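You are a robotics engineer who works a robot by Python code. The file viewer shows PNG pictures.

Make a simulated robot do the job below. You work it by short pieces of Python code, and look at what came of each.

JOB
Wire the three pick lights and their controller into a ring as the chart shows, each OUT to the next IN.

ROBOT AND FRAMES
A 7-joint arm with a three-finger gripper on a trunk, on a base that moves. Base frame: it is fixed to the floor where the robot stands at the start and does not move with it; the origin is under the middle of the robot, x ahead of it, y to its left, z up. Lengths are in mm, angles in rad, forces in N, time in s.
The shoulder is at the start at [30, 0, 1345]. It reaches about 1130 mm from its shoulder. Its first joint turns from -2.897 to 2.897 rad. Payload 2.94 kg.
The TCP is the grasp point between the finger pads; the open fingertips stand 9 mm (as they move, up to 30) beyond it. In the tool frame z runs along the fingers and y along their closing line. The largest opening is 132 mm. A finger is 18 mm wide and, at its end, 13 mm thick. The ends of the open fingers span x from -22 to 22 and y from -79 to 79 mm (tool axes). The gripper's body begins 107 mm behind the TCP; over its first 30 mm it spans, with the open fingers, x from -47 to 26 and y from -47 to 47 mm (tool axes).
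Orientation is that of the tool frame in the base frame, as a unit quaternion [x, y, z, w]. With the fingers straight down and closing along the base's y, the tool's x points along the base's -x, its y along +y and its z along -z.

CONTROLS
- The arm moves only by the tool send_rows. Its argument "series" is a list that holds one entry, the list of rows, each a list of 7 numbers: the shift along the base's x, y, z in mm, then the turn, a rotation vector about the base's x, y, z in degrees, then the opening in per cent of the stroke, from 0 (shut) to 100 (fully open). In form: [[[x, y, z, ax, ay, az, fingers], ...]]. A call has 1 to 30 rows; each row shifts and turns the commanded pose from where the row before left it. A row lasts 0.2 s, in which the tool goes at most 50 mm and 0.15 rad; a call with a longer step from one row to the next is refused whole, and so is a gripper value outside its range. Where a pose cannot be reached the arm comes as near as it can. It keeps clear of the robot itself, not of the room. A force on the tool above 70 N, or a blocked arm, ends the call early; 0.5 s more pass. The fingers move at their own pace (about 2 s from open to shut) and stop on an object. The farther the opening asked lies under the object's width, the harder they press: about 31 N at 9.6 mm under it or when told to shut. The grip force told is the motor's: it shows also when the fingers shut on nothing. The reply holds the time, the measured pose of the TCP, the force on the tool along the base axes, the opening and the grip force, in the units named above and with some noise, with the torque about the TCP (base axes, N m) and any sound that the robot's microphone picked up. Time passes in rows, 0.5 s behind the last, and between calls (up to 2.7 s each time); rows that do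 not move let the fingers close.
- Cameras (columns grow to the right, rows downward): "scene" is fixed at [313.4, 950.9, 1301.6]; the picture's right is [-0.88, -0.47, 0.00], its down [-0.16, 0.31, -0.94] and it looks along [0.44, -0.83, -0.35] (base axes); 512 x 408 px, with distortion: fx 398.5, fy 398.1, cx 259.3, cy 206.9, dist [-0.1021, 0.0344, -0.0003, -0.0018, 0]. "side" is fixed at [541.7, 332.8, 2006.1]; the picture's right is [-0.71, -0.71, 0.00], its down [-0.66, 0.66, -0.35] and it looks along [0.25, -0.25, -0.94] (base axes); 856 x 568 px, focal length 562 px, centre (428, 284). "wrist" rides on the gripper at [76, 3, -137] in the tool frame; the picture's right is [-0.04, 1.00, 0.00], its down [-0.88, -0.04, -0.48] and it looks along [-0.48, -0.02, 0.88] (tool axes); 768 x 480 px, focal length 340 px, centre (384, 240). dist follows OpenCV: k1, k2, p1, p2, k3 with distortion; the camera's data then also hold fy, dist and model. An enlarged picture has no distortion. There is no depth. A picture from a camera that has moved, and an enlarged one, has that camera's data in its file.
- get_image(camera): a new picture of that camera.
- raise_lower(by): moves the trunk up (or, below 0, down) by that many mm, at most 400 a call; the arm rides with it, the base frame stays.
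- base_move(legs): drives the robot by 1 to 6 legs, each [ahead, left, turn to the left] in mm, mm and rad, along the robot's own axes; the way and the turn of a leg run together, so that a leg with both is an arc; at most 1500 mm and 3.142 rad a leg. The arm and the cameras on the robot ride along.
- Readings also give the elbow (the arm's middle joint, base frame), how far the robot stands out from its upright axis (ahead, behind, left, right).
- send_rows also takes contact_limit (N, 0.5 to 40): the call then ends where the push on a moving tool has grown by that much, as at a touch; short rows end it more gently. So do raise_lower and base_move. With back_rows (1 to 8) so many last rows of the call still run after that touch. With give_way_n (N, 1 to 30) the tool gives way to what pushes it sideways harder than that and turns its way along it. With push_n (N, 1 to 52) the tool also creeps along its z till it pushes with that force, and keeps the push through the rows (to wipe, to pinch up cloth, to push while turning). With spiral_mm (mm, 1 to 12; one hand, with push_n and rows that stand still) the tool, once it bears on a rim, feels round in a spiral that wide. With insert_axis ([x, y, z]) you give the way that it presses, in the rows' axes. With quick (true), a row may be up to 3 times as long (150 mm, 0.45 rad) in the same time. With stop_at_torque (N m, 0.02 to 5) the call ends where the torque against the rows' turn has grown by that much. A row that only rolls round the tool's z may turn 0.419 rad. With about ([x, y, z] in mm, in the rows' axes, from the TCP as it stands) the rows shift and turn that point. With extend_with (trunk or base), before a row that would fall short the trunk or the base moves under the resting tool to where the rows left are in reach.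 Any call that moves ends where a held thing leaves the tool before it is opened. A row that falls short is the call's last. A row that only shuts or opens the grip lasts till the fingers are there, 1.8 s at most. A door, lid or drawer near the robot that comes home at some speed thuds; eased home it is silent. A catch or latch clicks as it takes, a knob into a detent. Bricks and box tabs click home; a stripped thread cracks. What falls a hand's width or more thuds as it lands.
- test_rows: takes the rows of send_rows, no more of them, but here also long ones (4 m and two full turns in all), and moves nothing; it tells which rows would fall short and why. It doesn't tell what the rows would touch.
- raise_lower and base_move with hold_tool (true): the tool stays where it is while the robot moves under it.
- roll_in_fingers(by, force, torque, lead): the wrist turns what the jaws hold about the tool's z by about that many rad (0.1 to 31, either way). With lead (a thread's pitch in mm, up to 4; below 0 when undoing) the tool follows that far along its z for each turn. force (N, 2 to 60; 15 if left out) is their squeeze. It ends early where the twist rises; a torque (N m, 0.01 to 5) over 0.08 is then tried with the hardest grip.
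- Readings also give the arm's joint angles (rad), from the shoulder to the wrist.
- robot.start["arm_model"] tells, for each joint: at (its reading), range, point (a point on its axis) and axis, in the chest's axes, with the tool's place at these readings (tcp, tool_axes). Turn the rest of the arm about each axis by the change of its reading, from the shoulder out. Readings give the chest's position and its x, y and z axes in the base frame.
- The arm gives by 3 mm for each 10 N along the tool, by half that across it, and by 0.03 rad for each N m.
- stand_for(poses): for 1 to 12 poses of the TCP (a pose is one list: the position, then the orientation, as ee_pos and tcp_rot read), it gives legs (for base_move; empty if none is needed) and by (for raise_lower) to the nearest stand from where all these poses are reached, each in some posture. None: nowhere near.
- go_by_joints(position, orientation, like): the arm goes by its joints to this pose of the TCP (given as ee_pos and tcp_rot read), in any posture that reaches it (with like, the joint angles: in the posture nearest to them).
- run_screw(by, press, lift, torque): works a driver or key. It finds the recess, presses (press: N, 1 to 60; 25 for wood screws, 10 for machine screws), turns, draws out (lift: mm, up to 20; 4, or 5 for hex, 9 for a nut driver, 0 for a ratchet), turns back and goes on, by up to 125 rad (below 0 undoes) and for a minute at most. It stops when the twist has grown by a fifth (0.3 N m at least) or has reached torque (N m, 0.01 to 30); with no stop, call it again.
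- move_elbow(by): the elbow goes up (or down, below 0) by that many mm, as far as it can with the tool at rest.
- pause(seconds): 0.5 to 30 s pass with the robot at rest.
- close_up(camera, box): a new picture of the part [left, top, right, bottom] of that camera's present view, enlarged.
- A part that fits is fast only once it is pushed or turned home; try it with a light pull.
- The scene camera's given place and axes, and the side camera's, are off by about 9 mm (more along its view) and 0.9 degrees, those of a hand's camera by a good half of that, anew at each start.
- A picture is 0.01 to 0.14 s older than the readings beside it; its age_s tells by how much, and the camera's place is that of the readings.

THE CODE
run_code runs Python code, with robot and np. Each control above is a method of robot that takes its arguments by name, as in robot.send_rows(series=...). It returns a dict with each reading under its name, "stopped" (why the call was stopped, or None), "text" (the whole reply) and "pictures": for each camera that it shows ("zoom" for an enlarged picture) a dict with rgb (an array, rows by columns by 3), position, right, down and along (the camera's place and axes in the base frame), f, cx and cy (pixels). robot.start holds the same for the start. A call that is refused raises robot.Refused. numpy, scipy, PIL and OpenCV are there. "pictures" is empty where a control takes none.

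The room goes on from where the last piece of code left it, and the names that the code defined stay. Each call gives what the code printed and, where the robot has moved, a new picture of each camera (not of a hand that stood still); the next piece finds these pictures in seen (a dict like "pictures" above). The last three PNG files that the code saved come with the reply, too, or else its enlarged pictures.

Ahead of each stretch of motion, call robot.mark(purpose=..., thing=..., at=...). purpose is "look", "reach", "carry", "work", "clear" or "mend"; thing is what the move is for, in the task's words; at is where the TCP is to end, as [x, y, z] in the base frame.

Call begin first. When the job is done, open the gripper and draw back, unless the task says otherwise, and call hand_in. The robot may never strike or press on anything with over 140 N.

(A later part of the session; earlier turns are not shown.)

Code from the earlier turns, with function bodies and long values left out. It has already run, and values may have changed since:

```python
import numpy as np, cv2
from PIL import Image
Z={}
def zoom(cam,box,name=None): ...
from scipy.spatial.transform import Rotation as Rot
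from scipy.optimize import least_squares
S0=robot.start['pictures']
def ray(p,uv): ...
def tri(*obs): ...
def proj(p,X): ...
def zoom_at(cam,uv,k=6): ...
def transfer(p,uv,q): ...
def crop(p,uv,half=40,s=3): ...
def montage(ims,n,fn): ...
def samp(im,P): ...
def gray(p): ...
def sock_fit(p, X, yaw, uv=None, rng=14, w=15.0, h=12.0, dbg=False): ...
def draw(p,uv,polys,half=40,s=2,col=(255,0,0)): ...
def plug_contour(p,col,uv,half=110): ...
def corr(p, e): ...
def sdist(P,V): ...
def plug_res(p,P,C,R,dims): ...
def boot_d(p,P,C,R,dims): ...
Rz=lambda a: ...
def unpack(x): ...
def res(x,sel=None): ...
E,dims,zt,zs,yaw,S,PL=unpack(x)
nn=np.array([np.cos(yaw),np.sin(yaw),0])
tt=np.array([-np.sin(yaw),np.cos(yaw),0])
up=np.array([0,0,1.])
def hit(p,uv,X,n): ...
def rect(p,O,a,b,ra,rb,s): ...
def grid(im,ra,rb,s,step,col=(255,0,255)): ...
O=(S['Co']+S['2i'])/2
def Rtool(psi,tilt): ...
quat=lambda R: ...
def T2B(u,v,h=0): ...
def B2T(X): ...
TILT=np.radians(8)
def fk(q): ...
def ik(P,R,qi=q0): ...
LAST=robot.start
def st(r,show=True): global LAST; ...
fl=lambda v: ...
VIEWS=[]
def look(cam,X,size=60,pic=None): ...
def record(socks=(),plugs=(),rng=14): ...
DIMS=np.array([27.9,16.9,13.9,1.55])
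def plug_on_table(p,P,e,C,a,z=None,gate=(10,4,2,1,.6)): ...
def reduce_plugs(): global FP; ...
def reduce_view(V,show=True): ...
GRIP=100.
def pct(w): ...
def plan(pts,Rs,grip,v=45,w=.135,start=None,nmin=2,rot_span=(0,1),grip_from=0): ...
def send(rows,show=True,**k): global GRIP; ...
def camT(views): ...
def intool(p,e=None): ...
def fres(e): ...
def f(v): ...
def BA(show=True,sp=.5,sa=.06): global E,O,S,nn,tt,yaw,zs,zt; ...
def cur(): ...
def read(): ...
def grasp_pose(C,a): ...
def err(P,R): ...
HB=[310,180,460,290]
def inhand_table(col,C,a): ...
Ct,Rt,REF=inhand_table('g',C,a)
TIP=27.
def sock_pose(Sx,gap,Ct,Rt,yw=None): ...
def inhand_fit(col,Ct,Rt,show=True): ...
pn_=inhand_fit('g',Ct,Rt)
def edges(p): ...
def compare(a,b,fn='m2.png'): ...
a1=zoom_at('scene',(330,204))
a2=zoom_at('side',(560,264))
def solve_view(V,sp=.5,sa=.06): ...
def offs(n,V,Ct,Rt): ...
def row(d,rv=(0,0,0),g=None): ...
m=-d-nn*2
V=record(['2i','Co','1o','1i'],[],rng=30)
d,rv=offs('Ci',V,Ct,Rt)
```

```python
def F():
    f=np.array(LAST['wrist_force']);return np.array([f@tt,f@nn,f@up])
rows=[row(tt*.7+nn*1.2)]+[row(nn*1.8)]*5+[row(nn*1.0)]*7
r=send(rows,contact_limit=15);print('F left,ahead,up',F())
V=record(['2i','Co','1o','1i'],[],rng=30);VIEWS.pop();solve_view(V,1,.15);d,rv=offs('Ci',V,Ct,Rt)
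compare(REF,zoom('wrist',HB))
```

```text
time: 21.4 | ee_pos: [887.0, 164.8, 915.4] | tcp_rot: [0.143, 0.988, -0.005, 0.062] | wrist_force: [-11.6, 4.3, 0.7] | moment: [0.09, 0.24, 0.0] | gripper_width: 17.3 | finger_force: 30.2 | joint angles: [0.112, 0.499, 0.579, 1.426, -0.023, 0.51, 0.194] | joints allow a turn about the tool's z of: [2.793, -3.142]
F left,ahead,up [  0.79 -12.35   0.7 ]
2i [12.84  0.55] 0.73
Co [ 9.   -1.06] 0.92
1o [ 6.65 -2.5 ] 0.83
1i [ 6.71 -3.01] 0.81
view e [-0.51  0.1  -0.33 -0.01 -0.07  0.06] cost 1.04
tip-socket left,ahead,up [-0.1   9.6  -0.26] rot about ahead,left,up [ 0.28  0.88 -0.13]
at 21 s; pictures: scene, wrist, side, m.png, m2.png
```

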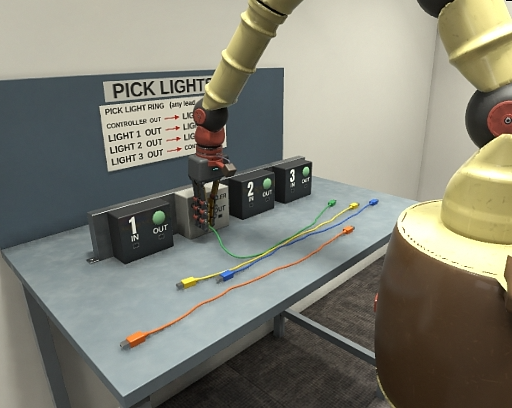

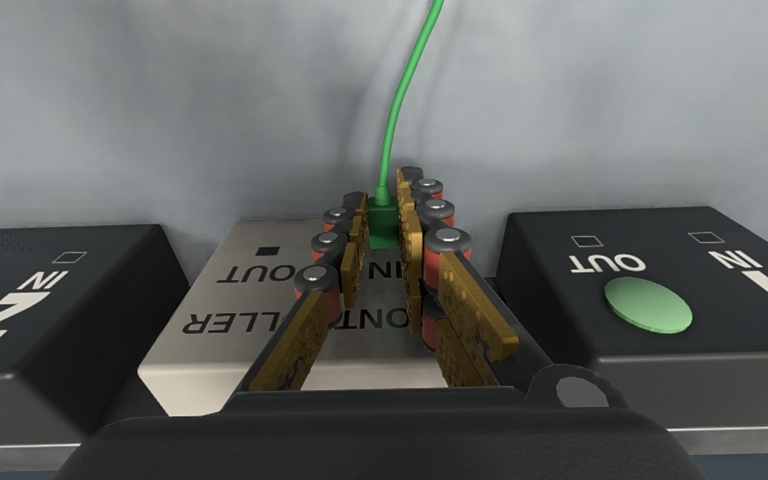

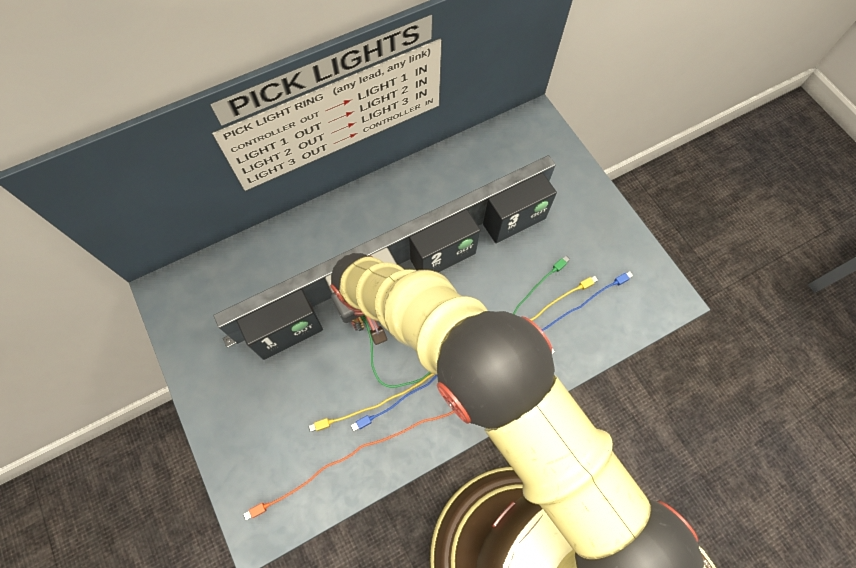

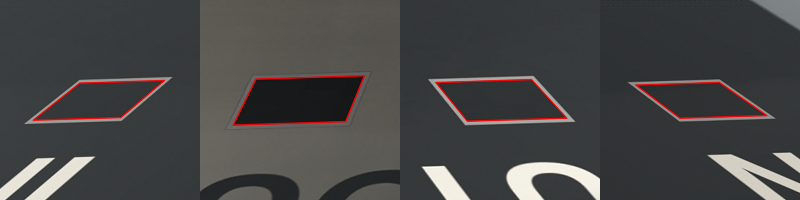

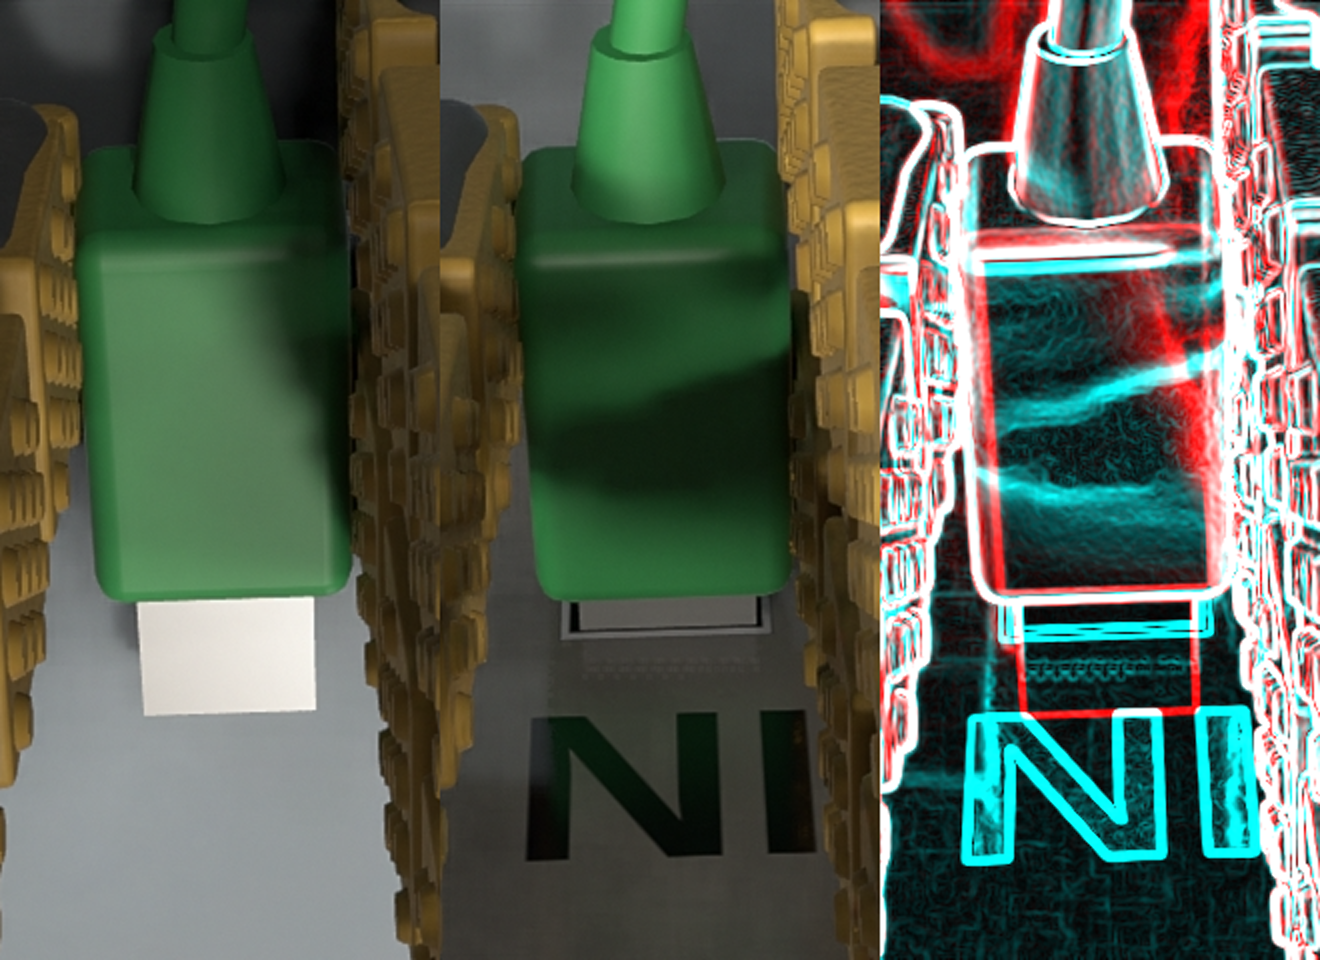

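```python
r=send([row(nn*1.0)]*8,contact_limit=14);print('F left,ahead,up',F())
V=record(['2i','Co','1o','1i'],[],rng=30);VIEWS.pop();solve_view(V,1,.15);d,rv=offs('Ci',V,Ct,Rt)
compare(REF,zoom('wrist',HB))
```

```text
time: 23.9 | ee_pos: [892.0, 163.1, 915.8] | tcp_rot: [0.142, 0.988, -0.006, 0.061] | wrist_force: [-6.1, 2.1, 1.0] | moment: [0.02, 0.05, -0.01] | gripper_width: 16.9 | finger_force: 30.9 | joint angles: [0.112, 0.506, 0.576, 1.417, -0.026, 0.518, 0.195] | joints allow a turn about the tool's z of: [2.793, -3.142] | heard: snap | stopped in row 8: the force on the tool changed by as much as was asked; the commanded pose now lies on the row's line, as far along as the tool got
F left,ahead,up [ 0.26 -6.45  1.  ]
2i [3.   9.49] 0.61
Co [3.2  9.49] 0.68
1o [ 8.14 10.61] 0.69
1i [11.09 11.05] 0.73
view e [-0.16 -0.79  0.41  0.06 -0.08 -0.03] cost 1.33
tip-socket left,ahead,up [ 0.   13.77 -0.52] rot about ahead,left,up [ 0.12  1.   -0.09]
at 24 s; pictures: scene, wrist, side, m.png, m2.png
```

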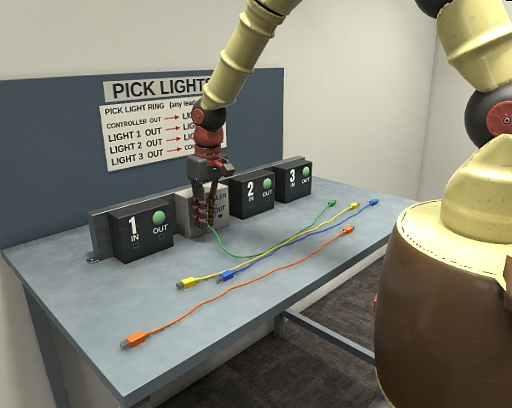

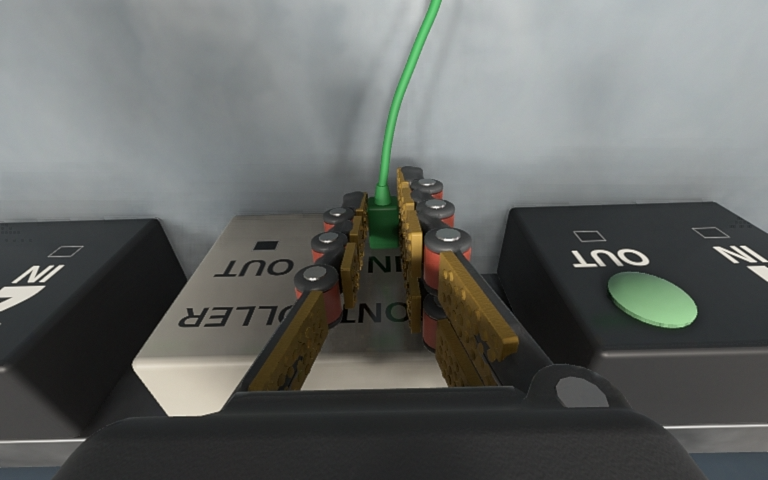

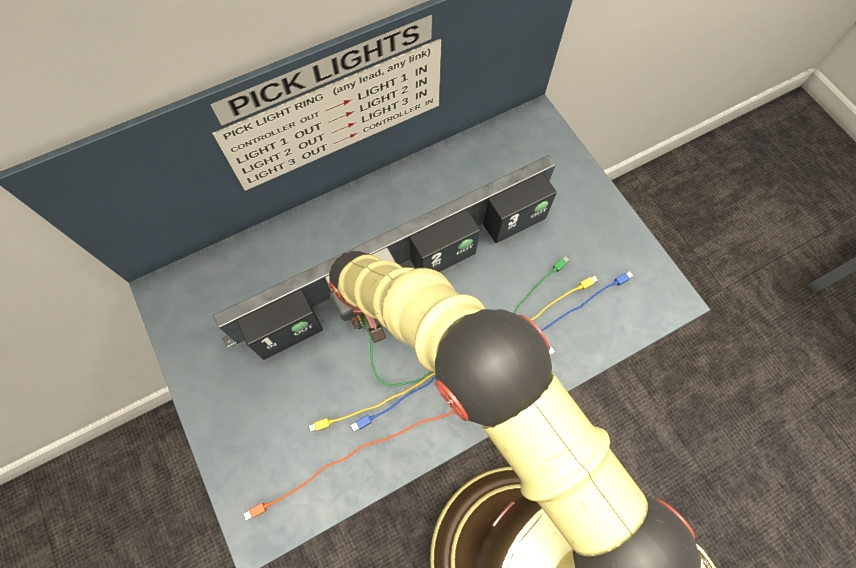

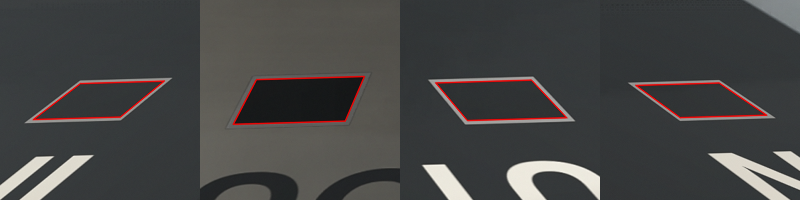

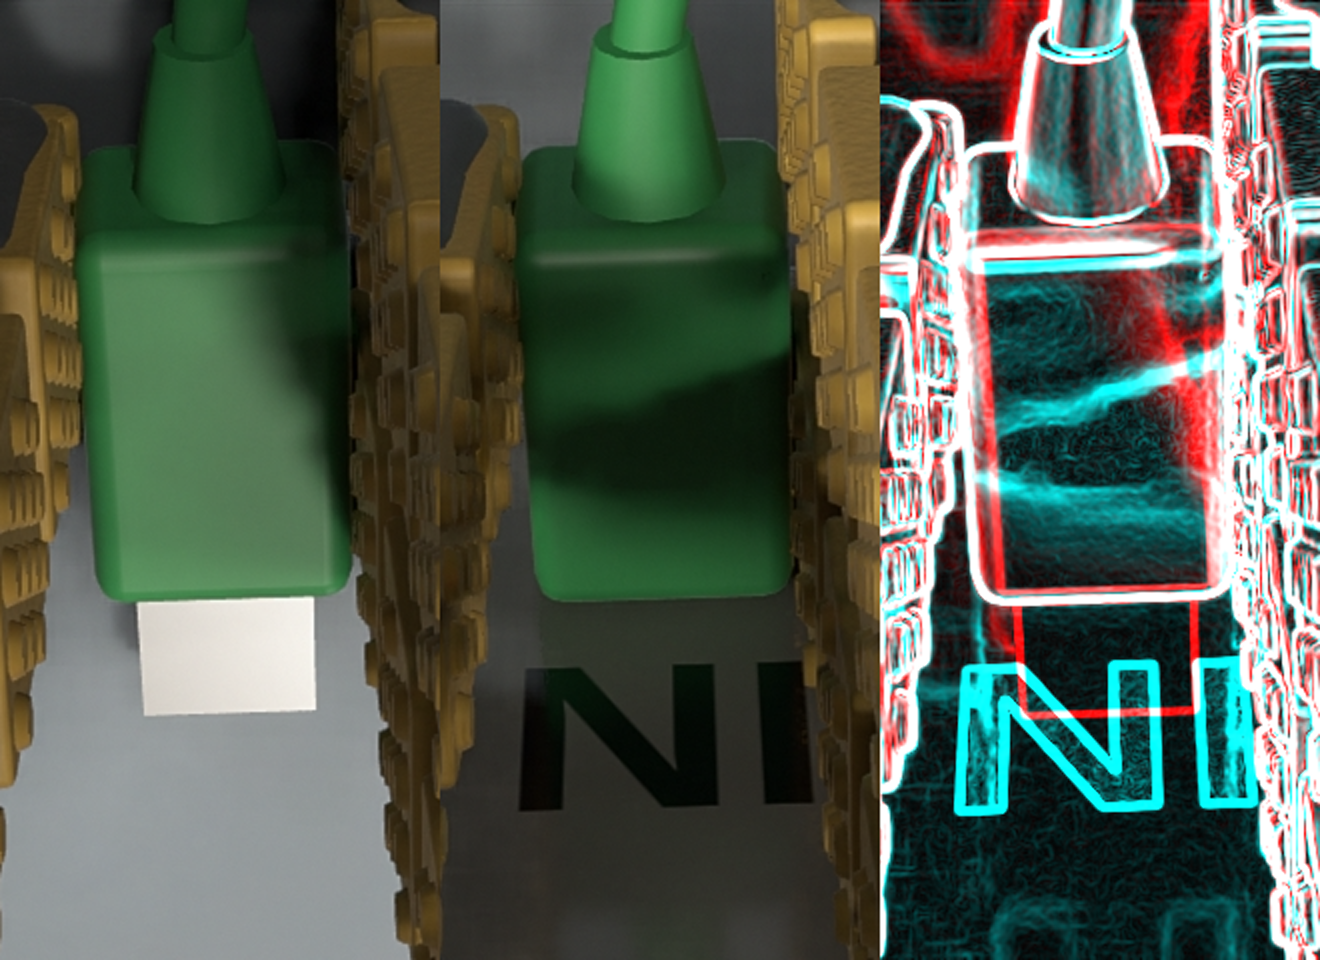

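```python
robot.mark(purpose='work',thing="light pull on the plug in CONTROLLER IN",at=fl(cur()[0]))
r=send([row(-nn*1.8)]*3+[row([0,0,0])]*2);print('F left,ahead,up',F())
V=record(['2i','Co','1o','1i'],[],rng=30);VIEWS.pop();solve_view(V,1,.15);d,rv=offs('Ci',V,Ct,Rt)
# pose of the other green plug from the fixed cameras, roll included
def restz(R): return np.abs(R[2])@(DIMS[:3]/2-DIMS[3])+DIMS[3]
def Rp_(a,roll,pitch=0): return Rot.from_euler('ZYX',[a,pitch,roll]).as_matrix()
def fit_multi(obs,C,a,rolls=(0,90,30,-30,60,-60),free_z=.3):
    out=[]
    for r0 in rolls:
        v=np.r_[C[:2],a,np.radians(r0),0,0]
        def pose(v):
            R=Rp_(v[2],v[3],v[4]);return np.r_[v[:2],zt+restz(R)+v[5]],R
        for g in (12,4,2,1):
            CC,R=pose(v);ss=[]
            for q,P in obs:
                d,k=plug_res(q,P,CC,R,DIMS);ss.append((boot_d(q,P,CC,R,DIMS)>k)&(np.abs(d)<k*g))
            def f(v):
                CC,R=pose(v);r=[]
                for (q,P),s in zip(obs,ss):
                    d,k=plug_res(q,P[s],CC,R,DIMS);r.append(d/k/.5)
                return np.r_[np.concatenate(r),v[4]/.05,v[5]/free_z,(v[3]-np.radians(r0))*(30 if g>3 else 0)]
            o=least_squares(f,v,loss='soft_l1',f_scale=.5,x_scale=[1,1,.05,.1,.05,1],max_nfev=30);v=o.x
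        out.append((np.mean(np.abs(o.fun))*.5,sum(s.sum() for s in ss),pose(v),v))
        print(r0,round(out[-1][0],3),out[-1][1],B2T(pose(v)[0]),np.degrees(v[2:5]),round(v[5],2))
    return min(out,key=lambda t:t[0])
def fixed_obs(col,uvs):
    obs=[];ims=[]
    for cam,uv in uvs.items():
        p=zoom_at(cam,uv);u=transfer(S0[cam],uv,p);P=plug_contour(p,col,u,80);obs.append((corr(p,E[cam]),P));ims.append(draw(p,u,[P],80,3))
    montage(ims,len(ims),'m3.png')
    cam=list(uvs)[-1]
    return obs,hit(corr(S0[cam],E[cam]),uvs[cam],O+up*7,up)
obs,C=fixed_obs('g',{'scene':(331,203),'side':(560,264)})
best=fit_multi(obs,C,np.radians(-90))
```

```text
time: 25.0 | ee_pos: [891.6, 163.2, 915.3] | tcp_rot: [0.141, 0.988, -0.007, 0.069] | wrist_force: [9.5, -3.2, -6.2] | mean force: [8.42, -2.25, -6.21] | moment: [0.03, 0.02, -0.01] | gripper_width: 16.9 | finger_force: 31.2 | joint angles: [0.11, 0.485, 0.586, 1.438, -0.035, 0.487, 0.204] | joints allow a turn about the tool's z of: [2.793, -3.142]
F left,ahead,up [-0.34 10.02 -6.2 ]
2i [ 0.97 -4.14] 0.77
Co [ 2.52 -4.54] 0.75
1o [ 9.35 -4.05] 0.69
1i [13.01 -3.82] 0.75
view e [-0.18  0.31  0.62 -0.03 -0.07 -0.01] cost 1.1
tip-socket left,ahead,up [-0.   13.63 -0.34] rot about ahead,left,up [ 0.15 -0.04 -0.09]
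0 0.117 203 [ 313.85 -114.12    7.09] [-93.26   0.2    0.65] -0.03
90 0.26 171 [ 313.48 -114.19    7.04] [-94.11  76.04   0.7 ] -2.66
30 0.338 196 [ 313.79 -114.2     7.41] [-90.91  12.06   2.1 ] -1.31
-30 0.338 196 [ 313.79 -114.2     7.41] [-90.91  12.06   2.1 ] -1.31
60 0.26 171 [ 313.48 -114.19    7.04] [-94.11  76.04   0.7 ] -2.66
-60 0.415 140 [ 313.47 -114.27    8.03] [-90.77 -60.67  10.25] -4.25
at 25 s; pictures: scene, wrist, side, m.png, m3.png
```

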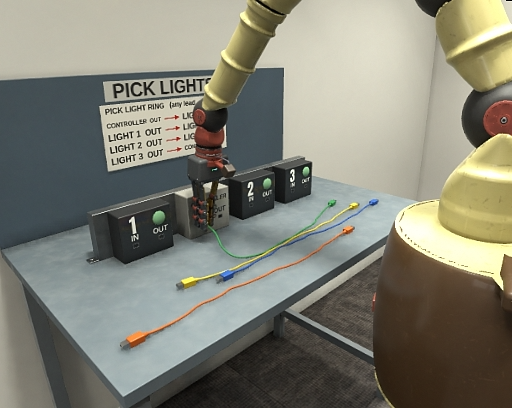

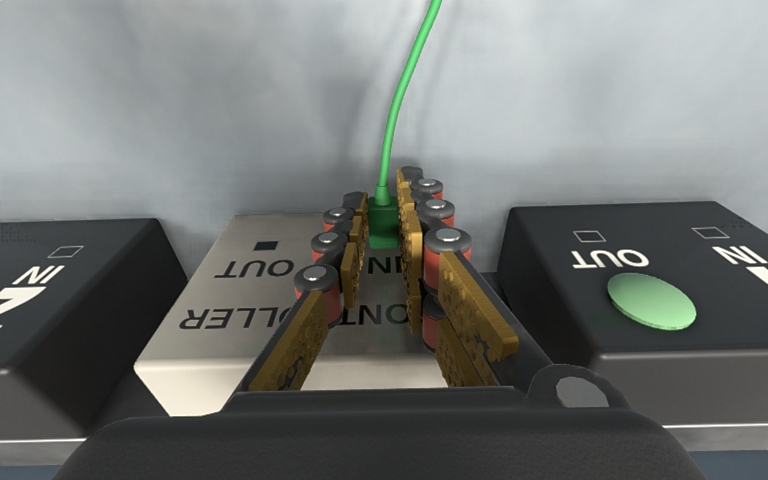

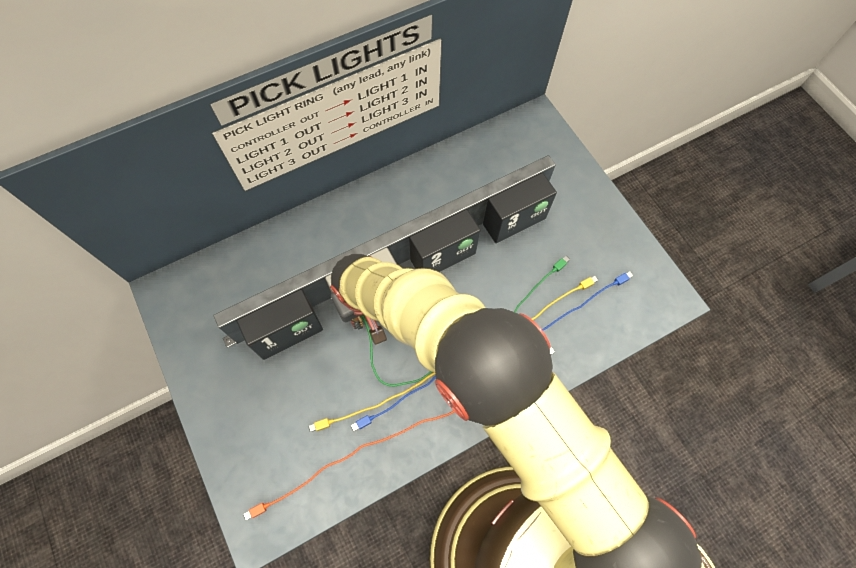

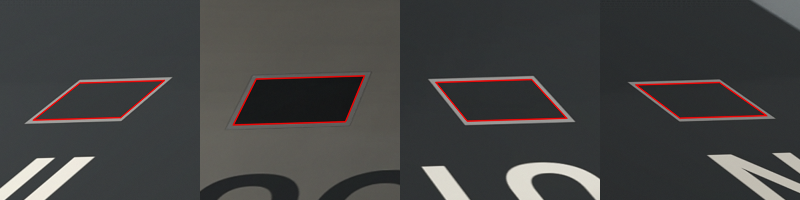

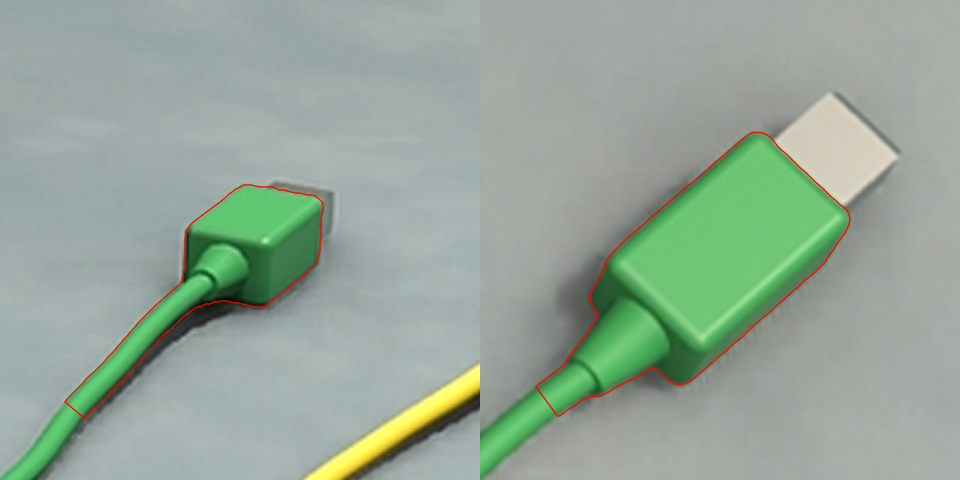

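```python
PL['gR']=(np.r_[best[2][0][:2],zt+7],best[3][2])
def release():
    P,R=cur();T=P-nn*18+up*32
    robot.mark(purpose='clear',thing='the seated plug',at=fl(T))
    return send([row([0,0,0],g=pct(34)),row(-nn*4+up*4,g=pct(34)),row(-nn*7+up*12,g=pct(34)),row(-nn*7+up*16,g=pct(34))])
def reach(n,thing,via,w=34,short=8):
    G,Rg=grasp_pose(*PL[n])
    pts=via+[G+up*62,G+up*30,G+up*short]
    L=np.linalg.norm(np.diff([cur()[0]]+pts,axis=0),axis=1).sum()
    rows=plan(pts,Rg,pct(w),v=42,rot_span=(0,1-35/L))
    t=robot.test_rows(series=[rows])['text'];print(len(rows),t);assert 'every row' in t
    robot.mark(purpose='reach',thing=thing,at=fl(G))
    send(rows);err(G+up*short,Rg)
    return see_plug(n)
def see_plug(n):
    V=record([],[n]);VIEWS.pop();p,Pc=V['plug'][n]
    C,a,e,b=plug_on_table(p,Pc,E['wrist'],*PL[n]);print(n,'moved',C-PL[n][0],np.degrees(a-PL[n][1]).round(2),'fit',round(e,3),round(b,2))
    PL[n]=(C,a);return C,a
release()
C,a=reach('gR',"green lead's right plug",[T2B(-95,-75,125),T2B(100,-110,135),T2B(265,-117,122)])
```

```text
time: 28.4 | ee_pos: [871.7, 168.1, 948.1] | tcp_rot: [0.141, 0.988, -0.007, 0.069] | wrist_force: [-0.1, 1.2, -0.2] | moment: [0.01, 0.01, -0.05] | gripper_width: 33.8 | finger_force: 0.1 | joint angles: [0.105, 0.401, 0.586, 1.503, -0.035, 0.51, 0.209] | joints allow a turn about the tool's z of: [2.793, -3.142]
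17 every row is in reach
time: 32.8 | ee_pos: [679.4, -221.7, 888.9] | tcp_rot: [0.724, 0.686, -0.052, 0.048] | wrist_force: [-0.3, -0.8, 0.2] | moment: [0.01, 0.01, -0.03] | gripper_width: 33.8 | finger_force: 0.0 | joint angles: [0.778, 0.513, 0.63, 1.401, -0.216, 0.51, 1.03] | joints allow a turn about the tool's z of: [1.92, -4.014]
  err [-1.75  0.49 -1.11] [-0.18  0.18  0.16]  read-cam [0.67 1.2  0.1 ]
gR moved [-0.94 -0.76  0.  ] -0.42 fit 0.109 -0.02
at 33 s; pictures: scene, wrist, side, m.png
```

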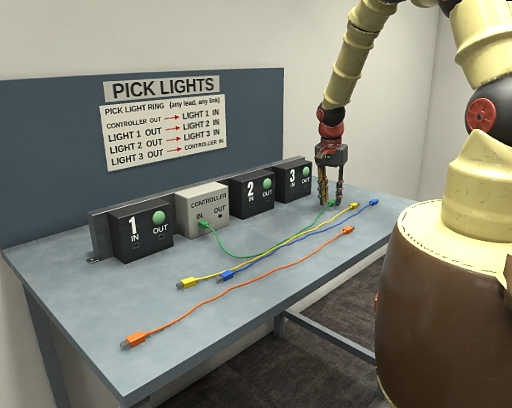

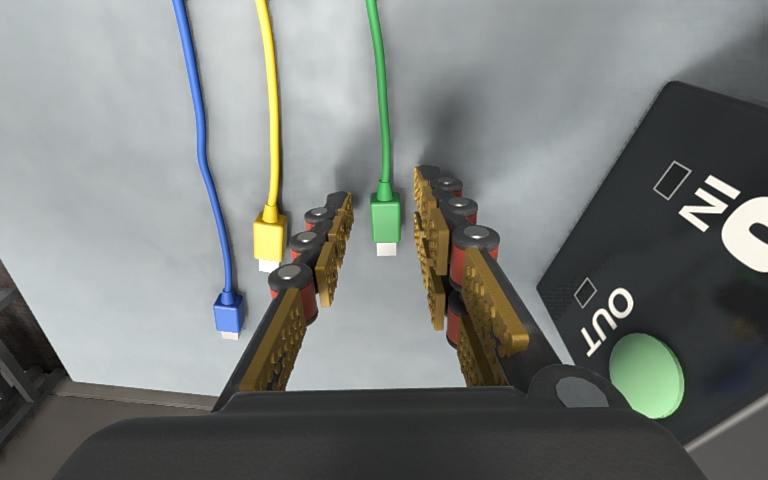

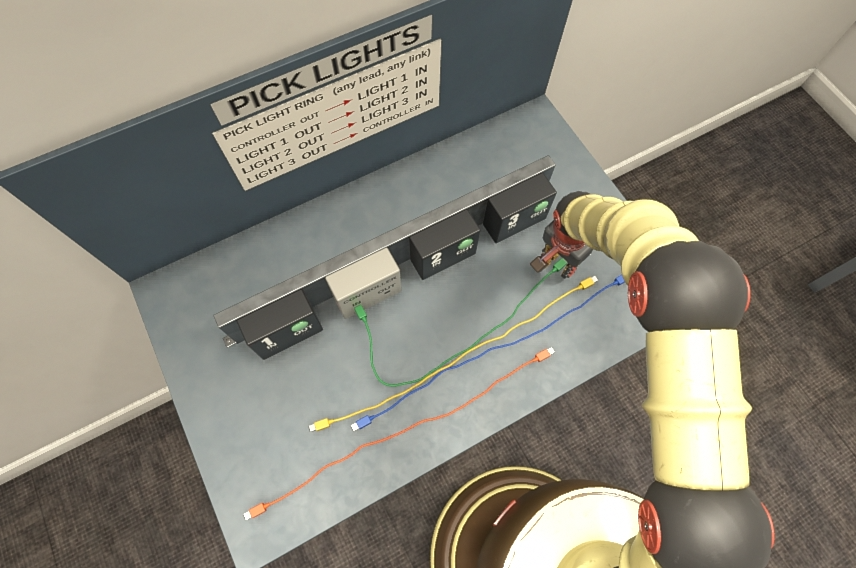

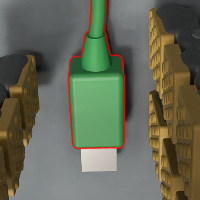

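```python
def grasp(n,socks=()):
    global Ct,Rt,REF
    G,Rg=grasp_pose(*PL[n])
    send(plan([G],Rg,pct(26),v=5)+[[0,0,0,0,0,0,0]]);err(G,Rg)
    measure_hand(n,socks)
def measure_hand(n,socks=()):
    global Ct,Rt,REF
    ev=np.zeros(6)
    if socks:
        V=record(socks,[],rng=30);solve_view(V,.8,.08);ev=V['e']
    p=zoom('wrist',HB);e=E['wrist']+ev;q=corr(p,e)
    Pc=plug_contour(p,n[0],proj(q,PL[n][0])[0],300);C2,a2,er,b=plug_on_table(p,Pc,e,*PL[n])
    qt=intool(p);M=np.c_[qt['right'],qt['down'],qt['along']]@np.c_[q['right'],q['down'],q['along']].T
    Ct=qt['position']+M@(C2-q['position']);Rt=M@Rz(a2);REF=p
    print('in hand',Ct,'fwd',(Ct@Rt[:,0]).round(2),'rot',np.degrees(Rot.from_matrix(Rtool(0,TILT)@Rt).as_rotvec()),'fit',round(er,3),round(b,2))
    compare(Z['ref_gL'],p)
grasp('gR',['3i','3o'])
```

```text
time: 34.2 | ee_pos: [679.9, -224.1, 881.7] | tcp_rot: [0.727, 0.683, -0.048, 0.047] | wrist_force: [0.3, 0.1, 0.2] | moment: [-0.01, -0.01, -0.02] | gripper_width: 16.7 | finger_force: 30.4 | joint angles: [0.782, 0.527, 0.63, 1.391, -0.202, 0.506, 1.023] | joints allow a turn about the tool's z of: [1.92, -4.014]
  err [ 0.78 -0.95  1.37] [ 0.29 -0.2   0.13]  read-cam [-0.51  1.01 -1.58]
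3i [-2.26 25.57] 0.67
3o [-1.19 23.04] 0.87
view e [-0.07 -1.86 -0.28  0.06  0.   -0.03] cost 3.1
in hand [-9.67 -0.18 28.75] fwd 13.4 rot [-0.16 -0.36 -0.55] fit 0.102 -0.13
at 34 s; pictures: scene, wrist, side, m.png, m2.png
```

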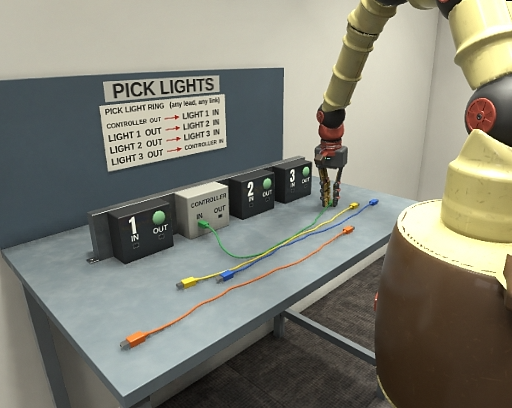

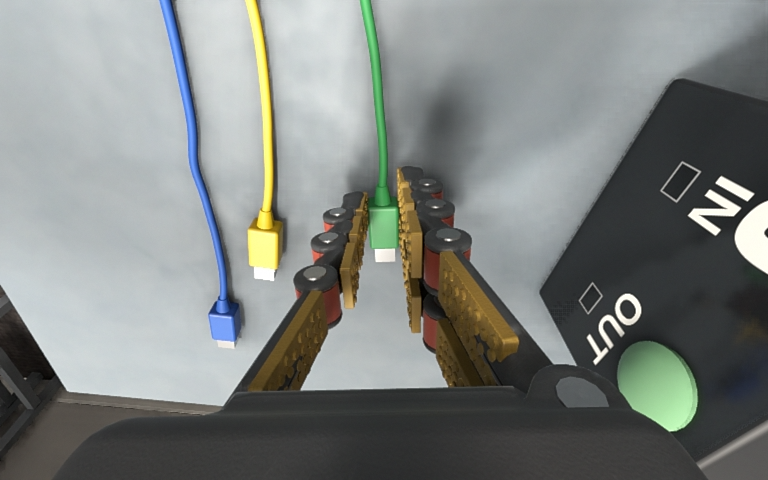

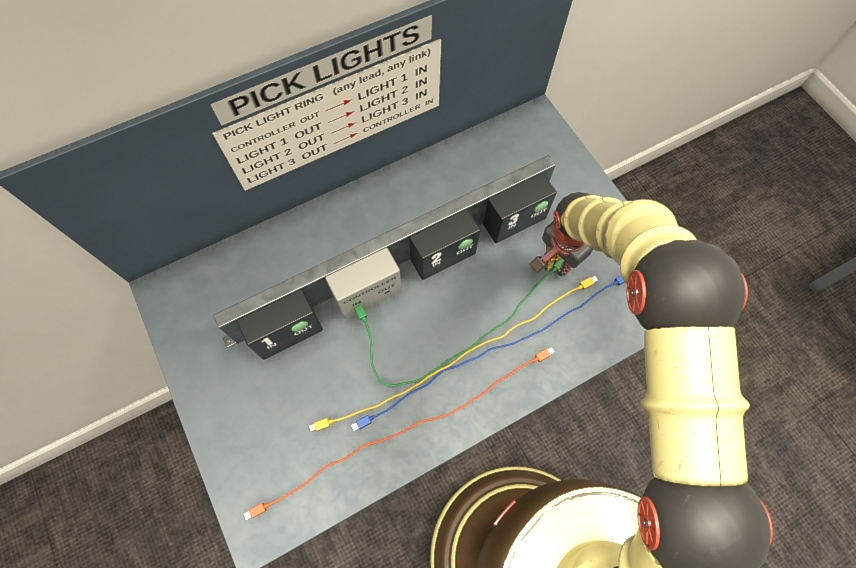

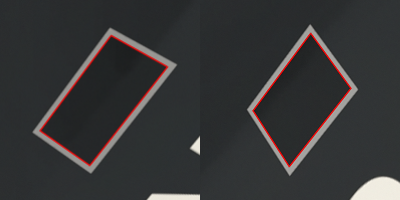

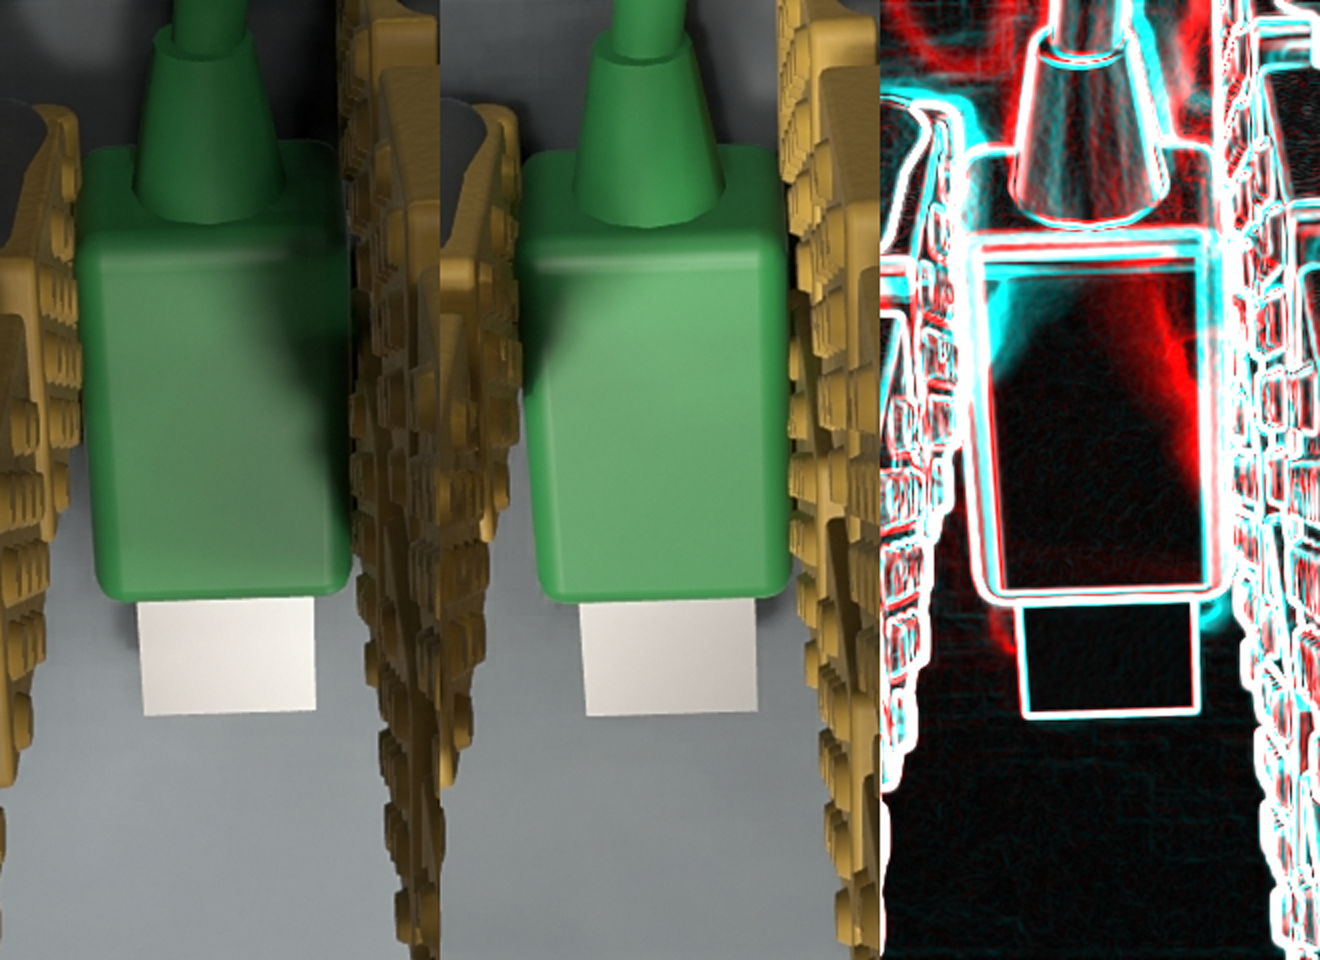

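```python
def carry(sock,thing,via,v=30,rot_span=(.1,.9),gap=8.5):
    Pp,Rp=sock_pose(S[sock],gap,Ct,Rt)
    rows=plan(via+[Pp],Rp,0,v=v,rot_span=rot_span)
    t=robot.test_rows(series=[rows])['text'];print(len(rows),t);assert 'every row' in t
    robot.mark(purpose='carry',thing=thing,at=fl(Pp))
    send(rows);err(Pp,Rp)
def where(sock,socks,keep=False):
    global d,rv,V
    V=record(socks,[],rng=32)
    if not keep:VIEWS.pop()
    solve_view(V,.8,.08);d,rv=offs(sock,V,Ct,Rt);compare(REF,zoom('wrist',HB))
print(B2T(cur()[0]))
carry('3o',"green lead's right plug to LIGHT 3 OUT",[T2B(303,-112,56),T2B(314,-84,70)],rot_span=(.12,.92))
where('3o',['3o','3i','2o'],True)
```

```text
[ 302.77 -116.73   35.17]
16 every row is in reach
time: 37.7 | ee_pos: [740.5, -258.1, 914.4] | tcp_rot: [0.143, 0.987, -0.007, 0.069] | wrist_force: [-0.1, -0.6, -0.5] | moment: [0.03, 0.01, -0.03] | gripper_width: 16.9 | finger_force: 31.1 | joint angles: [0.826, 0.62, 0.525, 1.26, 0.136, 0.618, -0.646] | joints allow a turn about the tool's z of: [3.491, -2.269]
  err [-1.62  2.2  -0.51] [ 0.06 -0.47 -0.29]  read-cam [ 1.64  0.64 -0.1 ]
3o [-2.46 -6.12] 0.81
3i [ 0.8  -6.09] 0.83
2o [ 5.7  -6.07] 0.79
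view e [ 0.2   0.65  0.98 -0.02  0.01 -0.01] cost 1.29
tip-socket left,ahead,up [ 1.72 -9.31 -0.55] rot about ahead,left,up [ 0.19 -0.46 -0.28]
at 38 s; pictures: scene, wrist, side, m.png, m2.png
```

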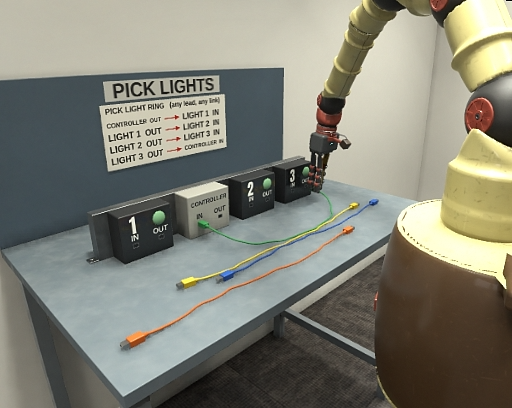

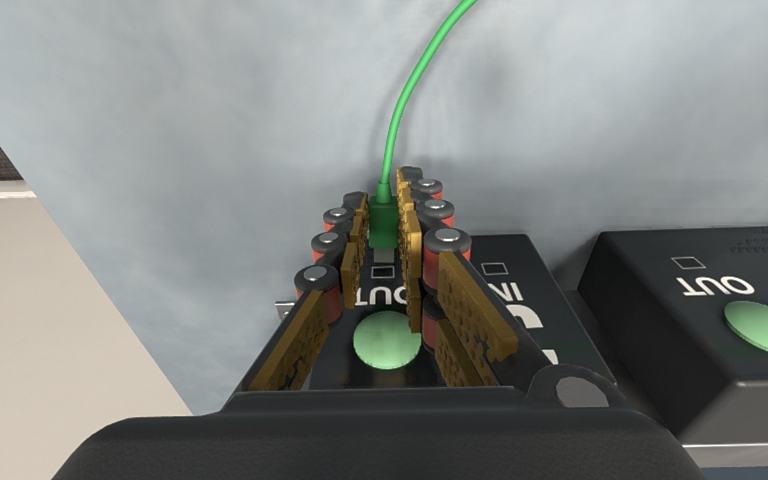

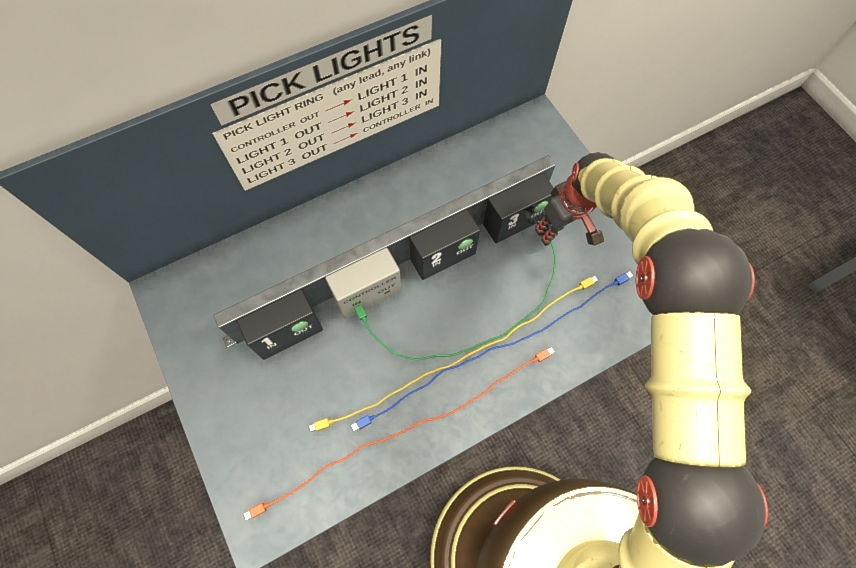

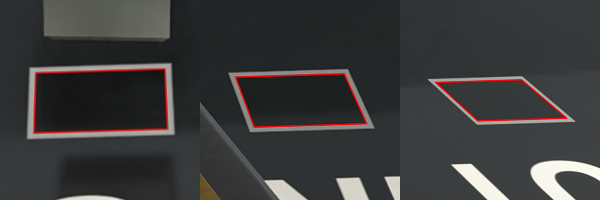

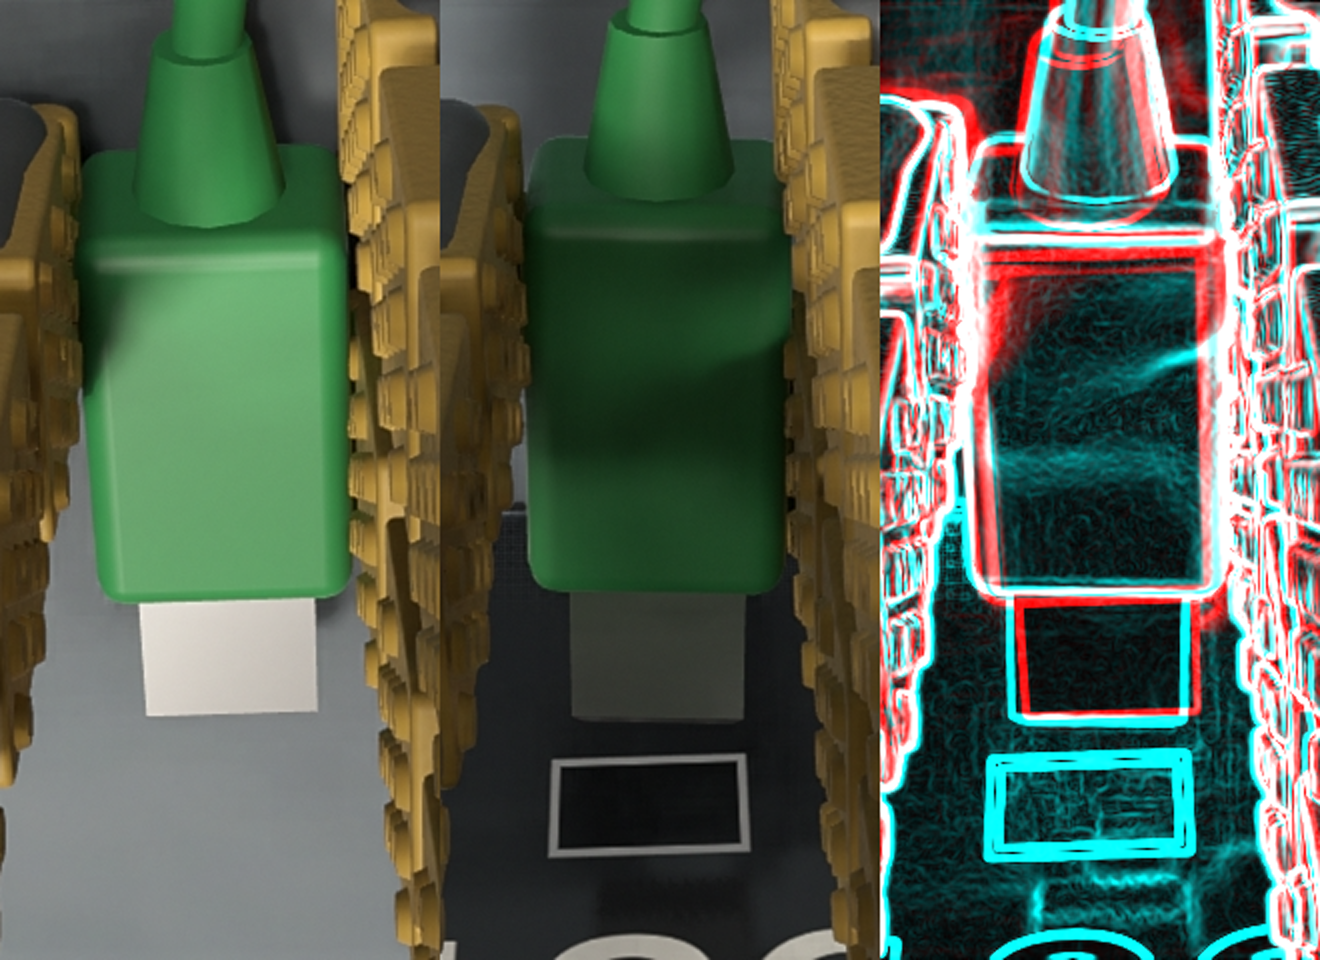

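```python
P,R=cur();ps=look('scene',P+R@Ct,60);pd=look('side',P+R@Ct,60);pw=zoom('wrist',[320,175,448,285])
ims=[]
for p,cam in((ps,'scene'),(pd,'side')):
    uv=proj(corr(p,E[cam]),P+R@Ct)[0];ims.append(crop(p,uv,70,5))
montage(ims,2,'m.png')
def gam(im,g=.6): return (255*(im/255.)**g).astype(np.uint8)
Image.fromarray(gam(np.hstack(ims))).save('m.png')
NOW=zoom('wrist',HB)
Image.fromarray(cv2.resize(gam(np.hstack([REF['rgb'][:400,280:480],NOW['rgb'][:400,280:480]])),None,fx=3,fy=3,interpolation=cv2.INTER_CUBIC)).save('m2.png')
```

```text
at 38 s; pictures: m.png, m2.png
```

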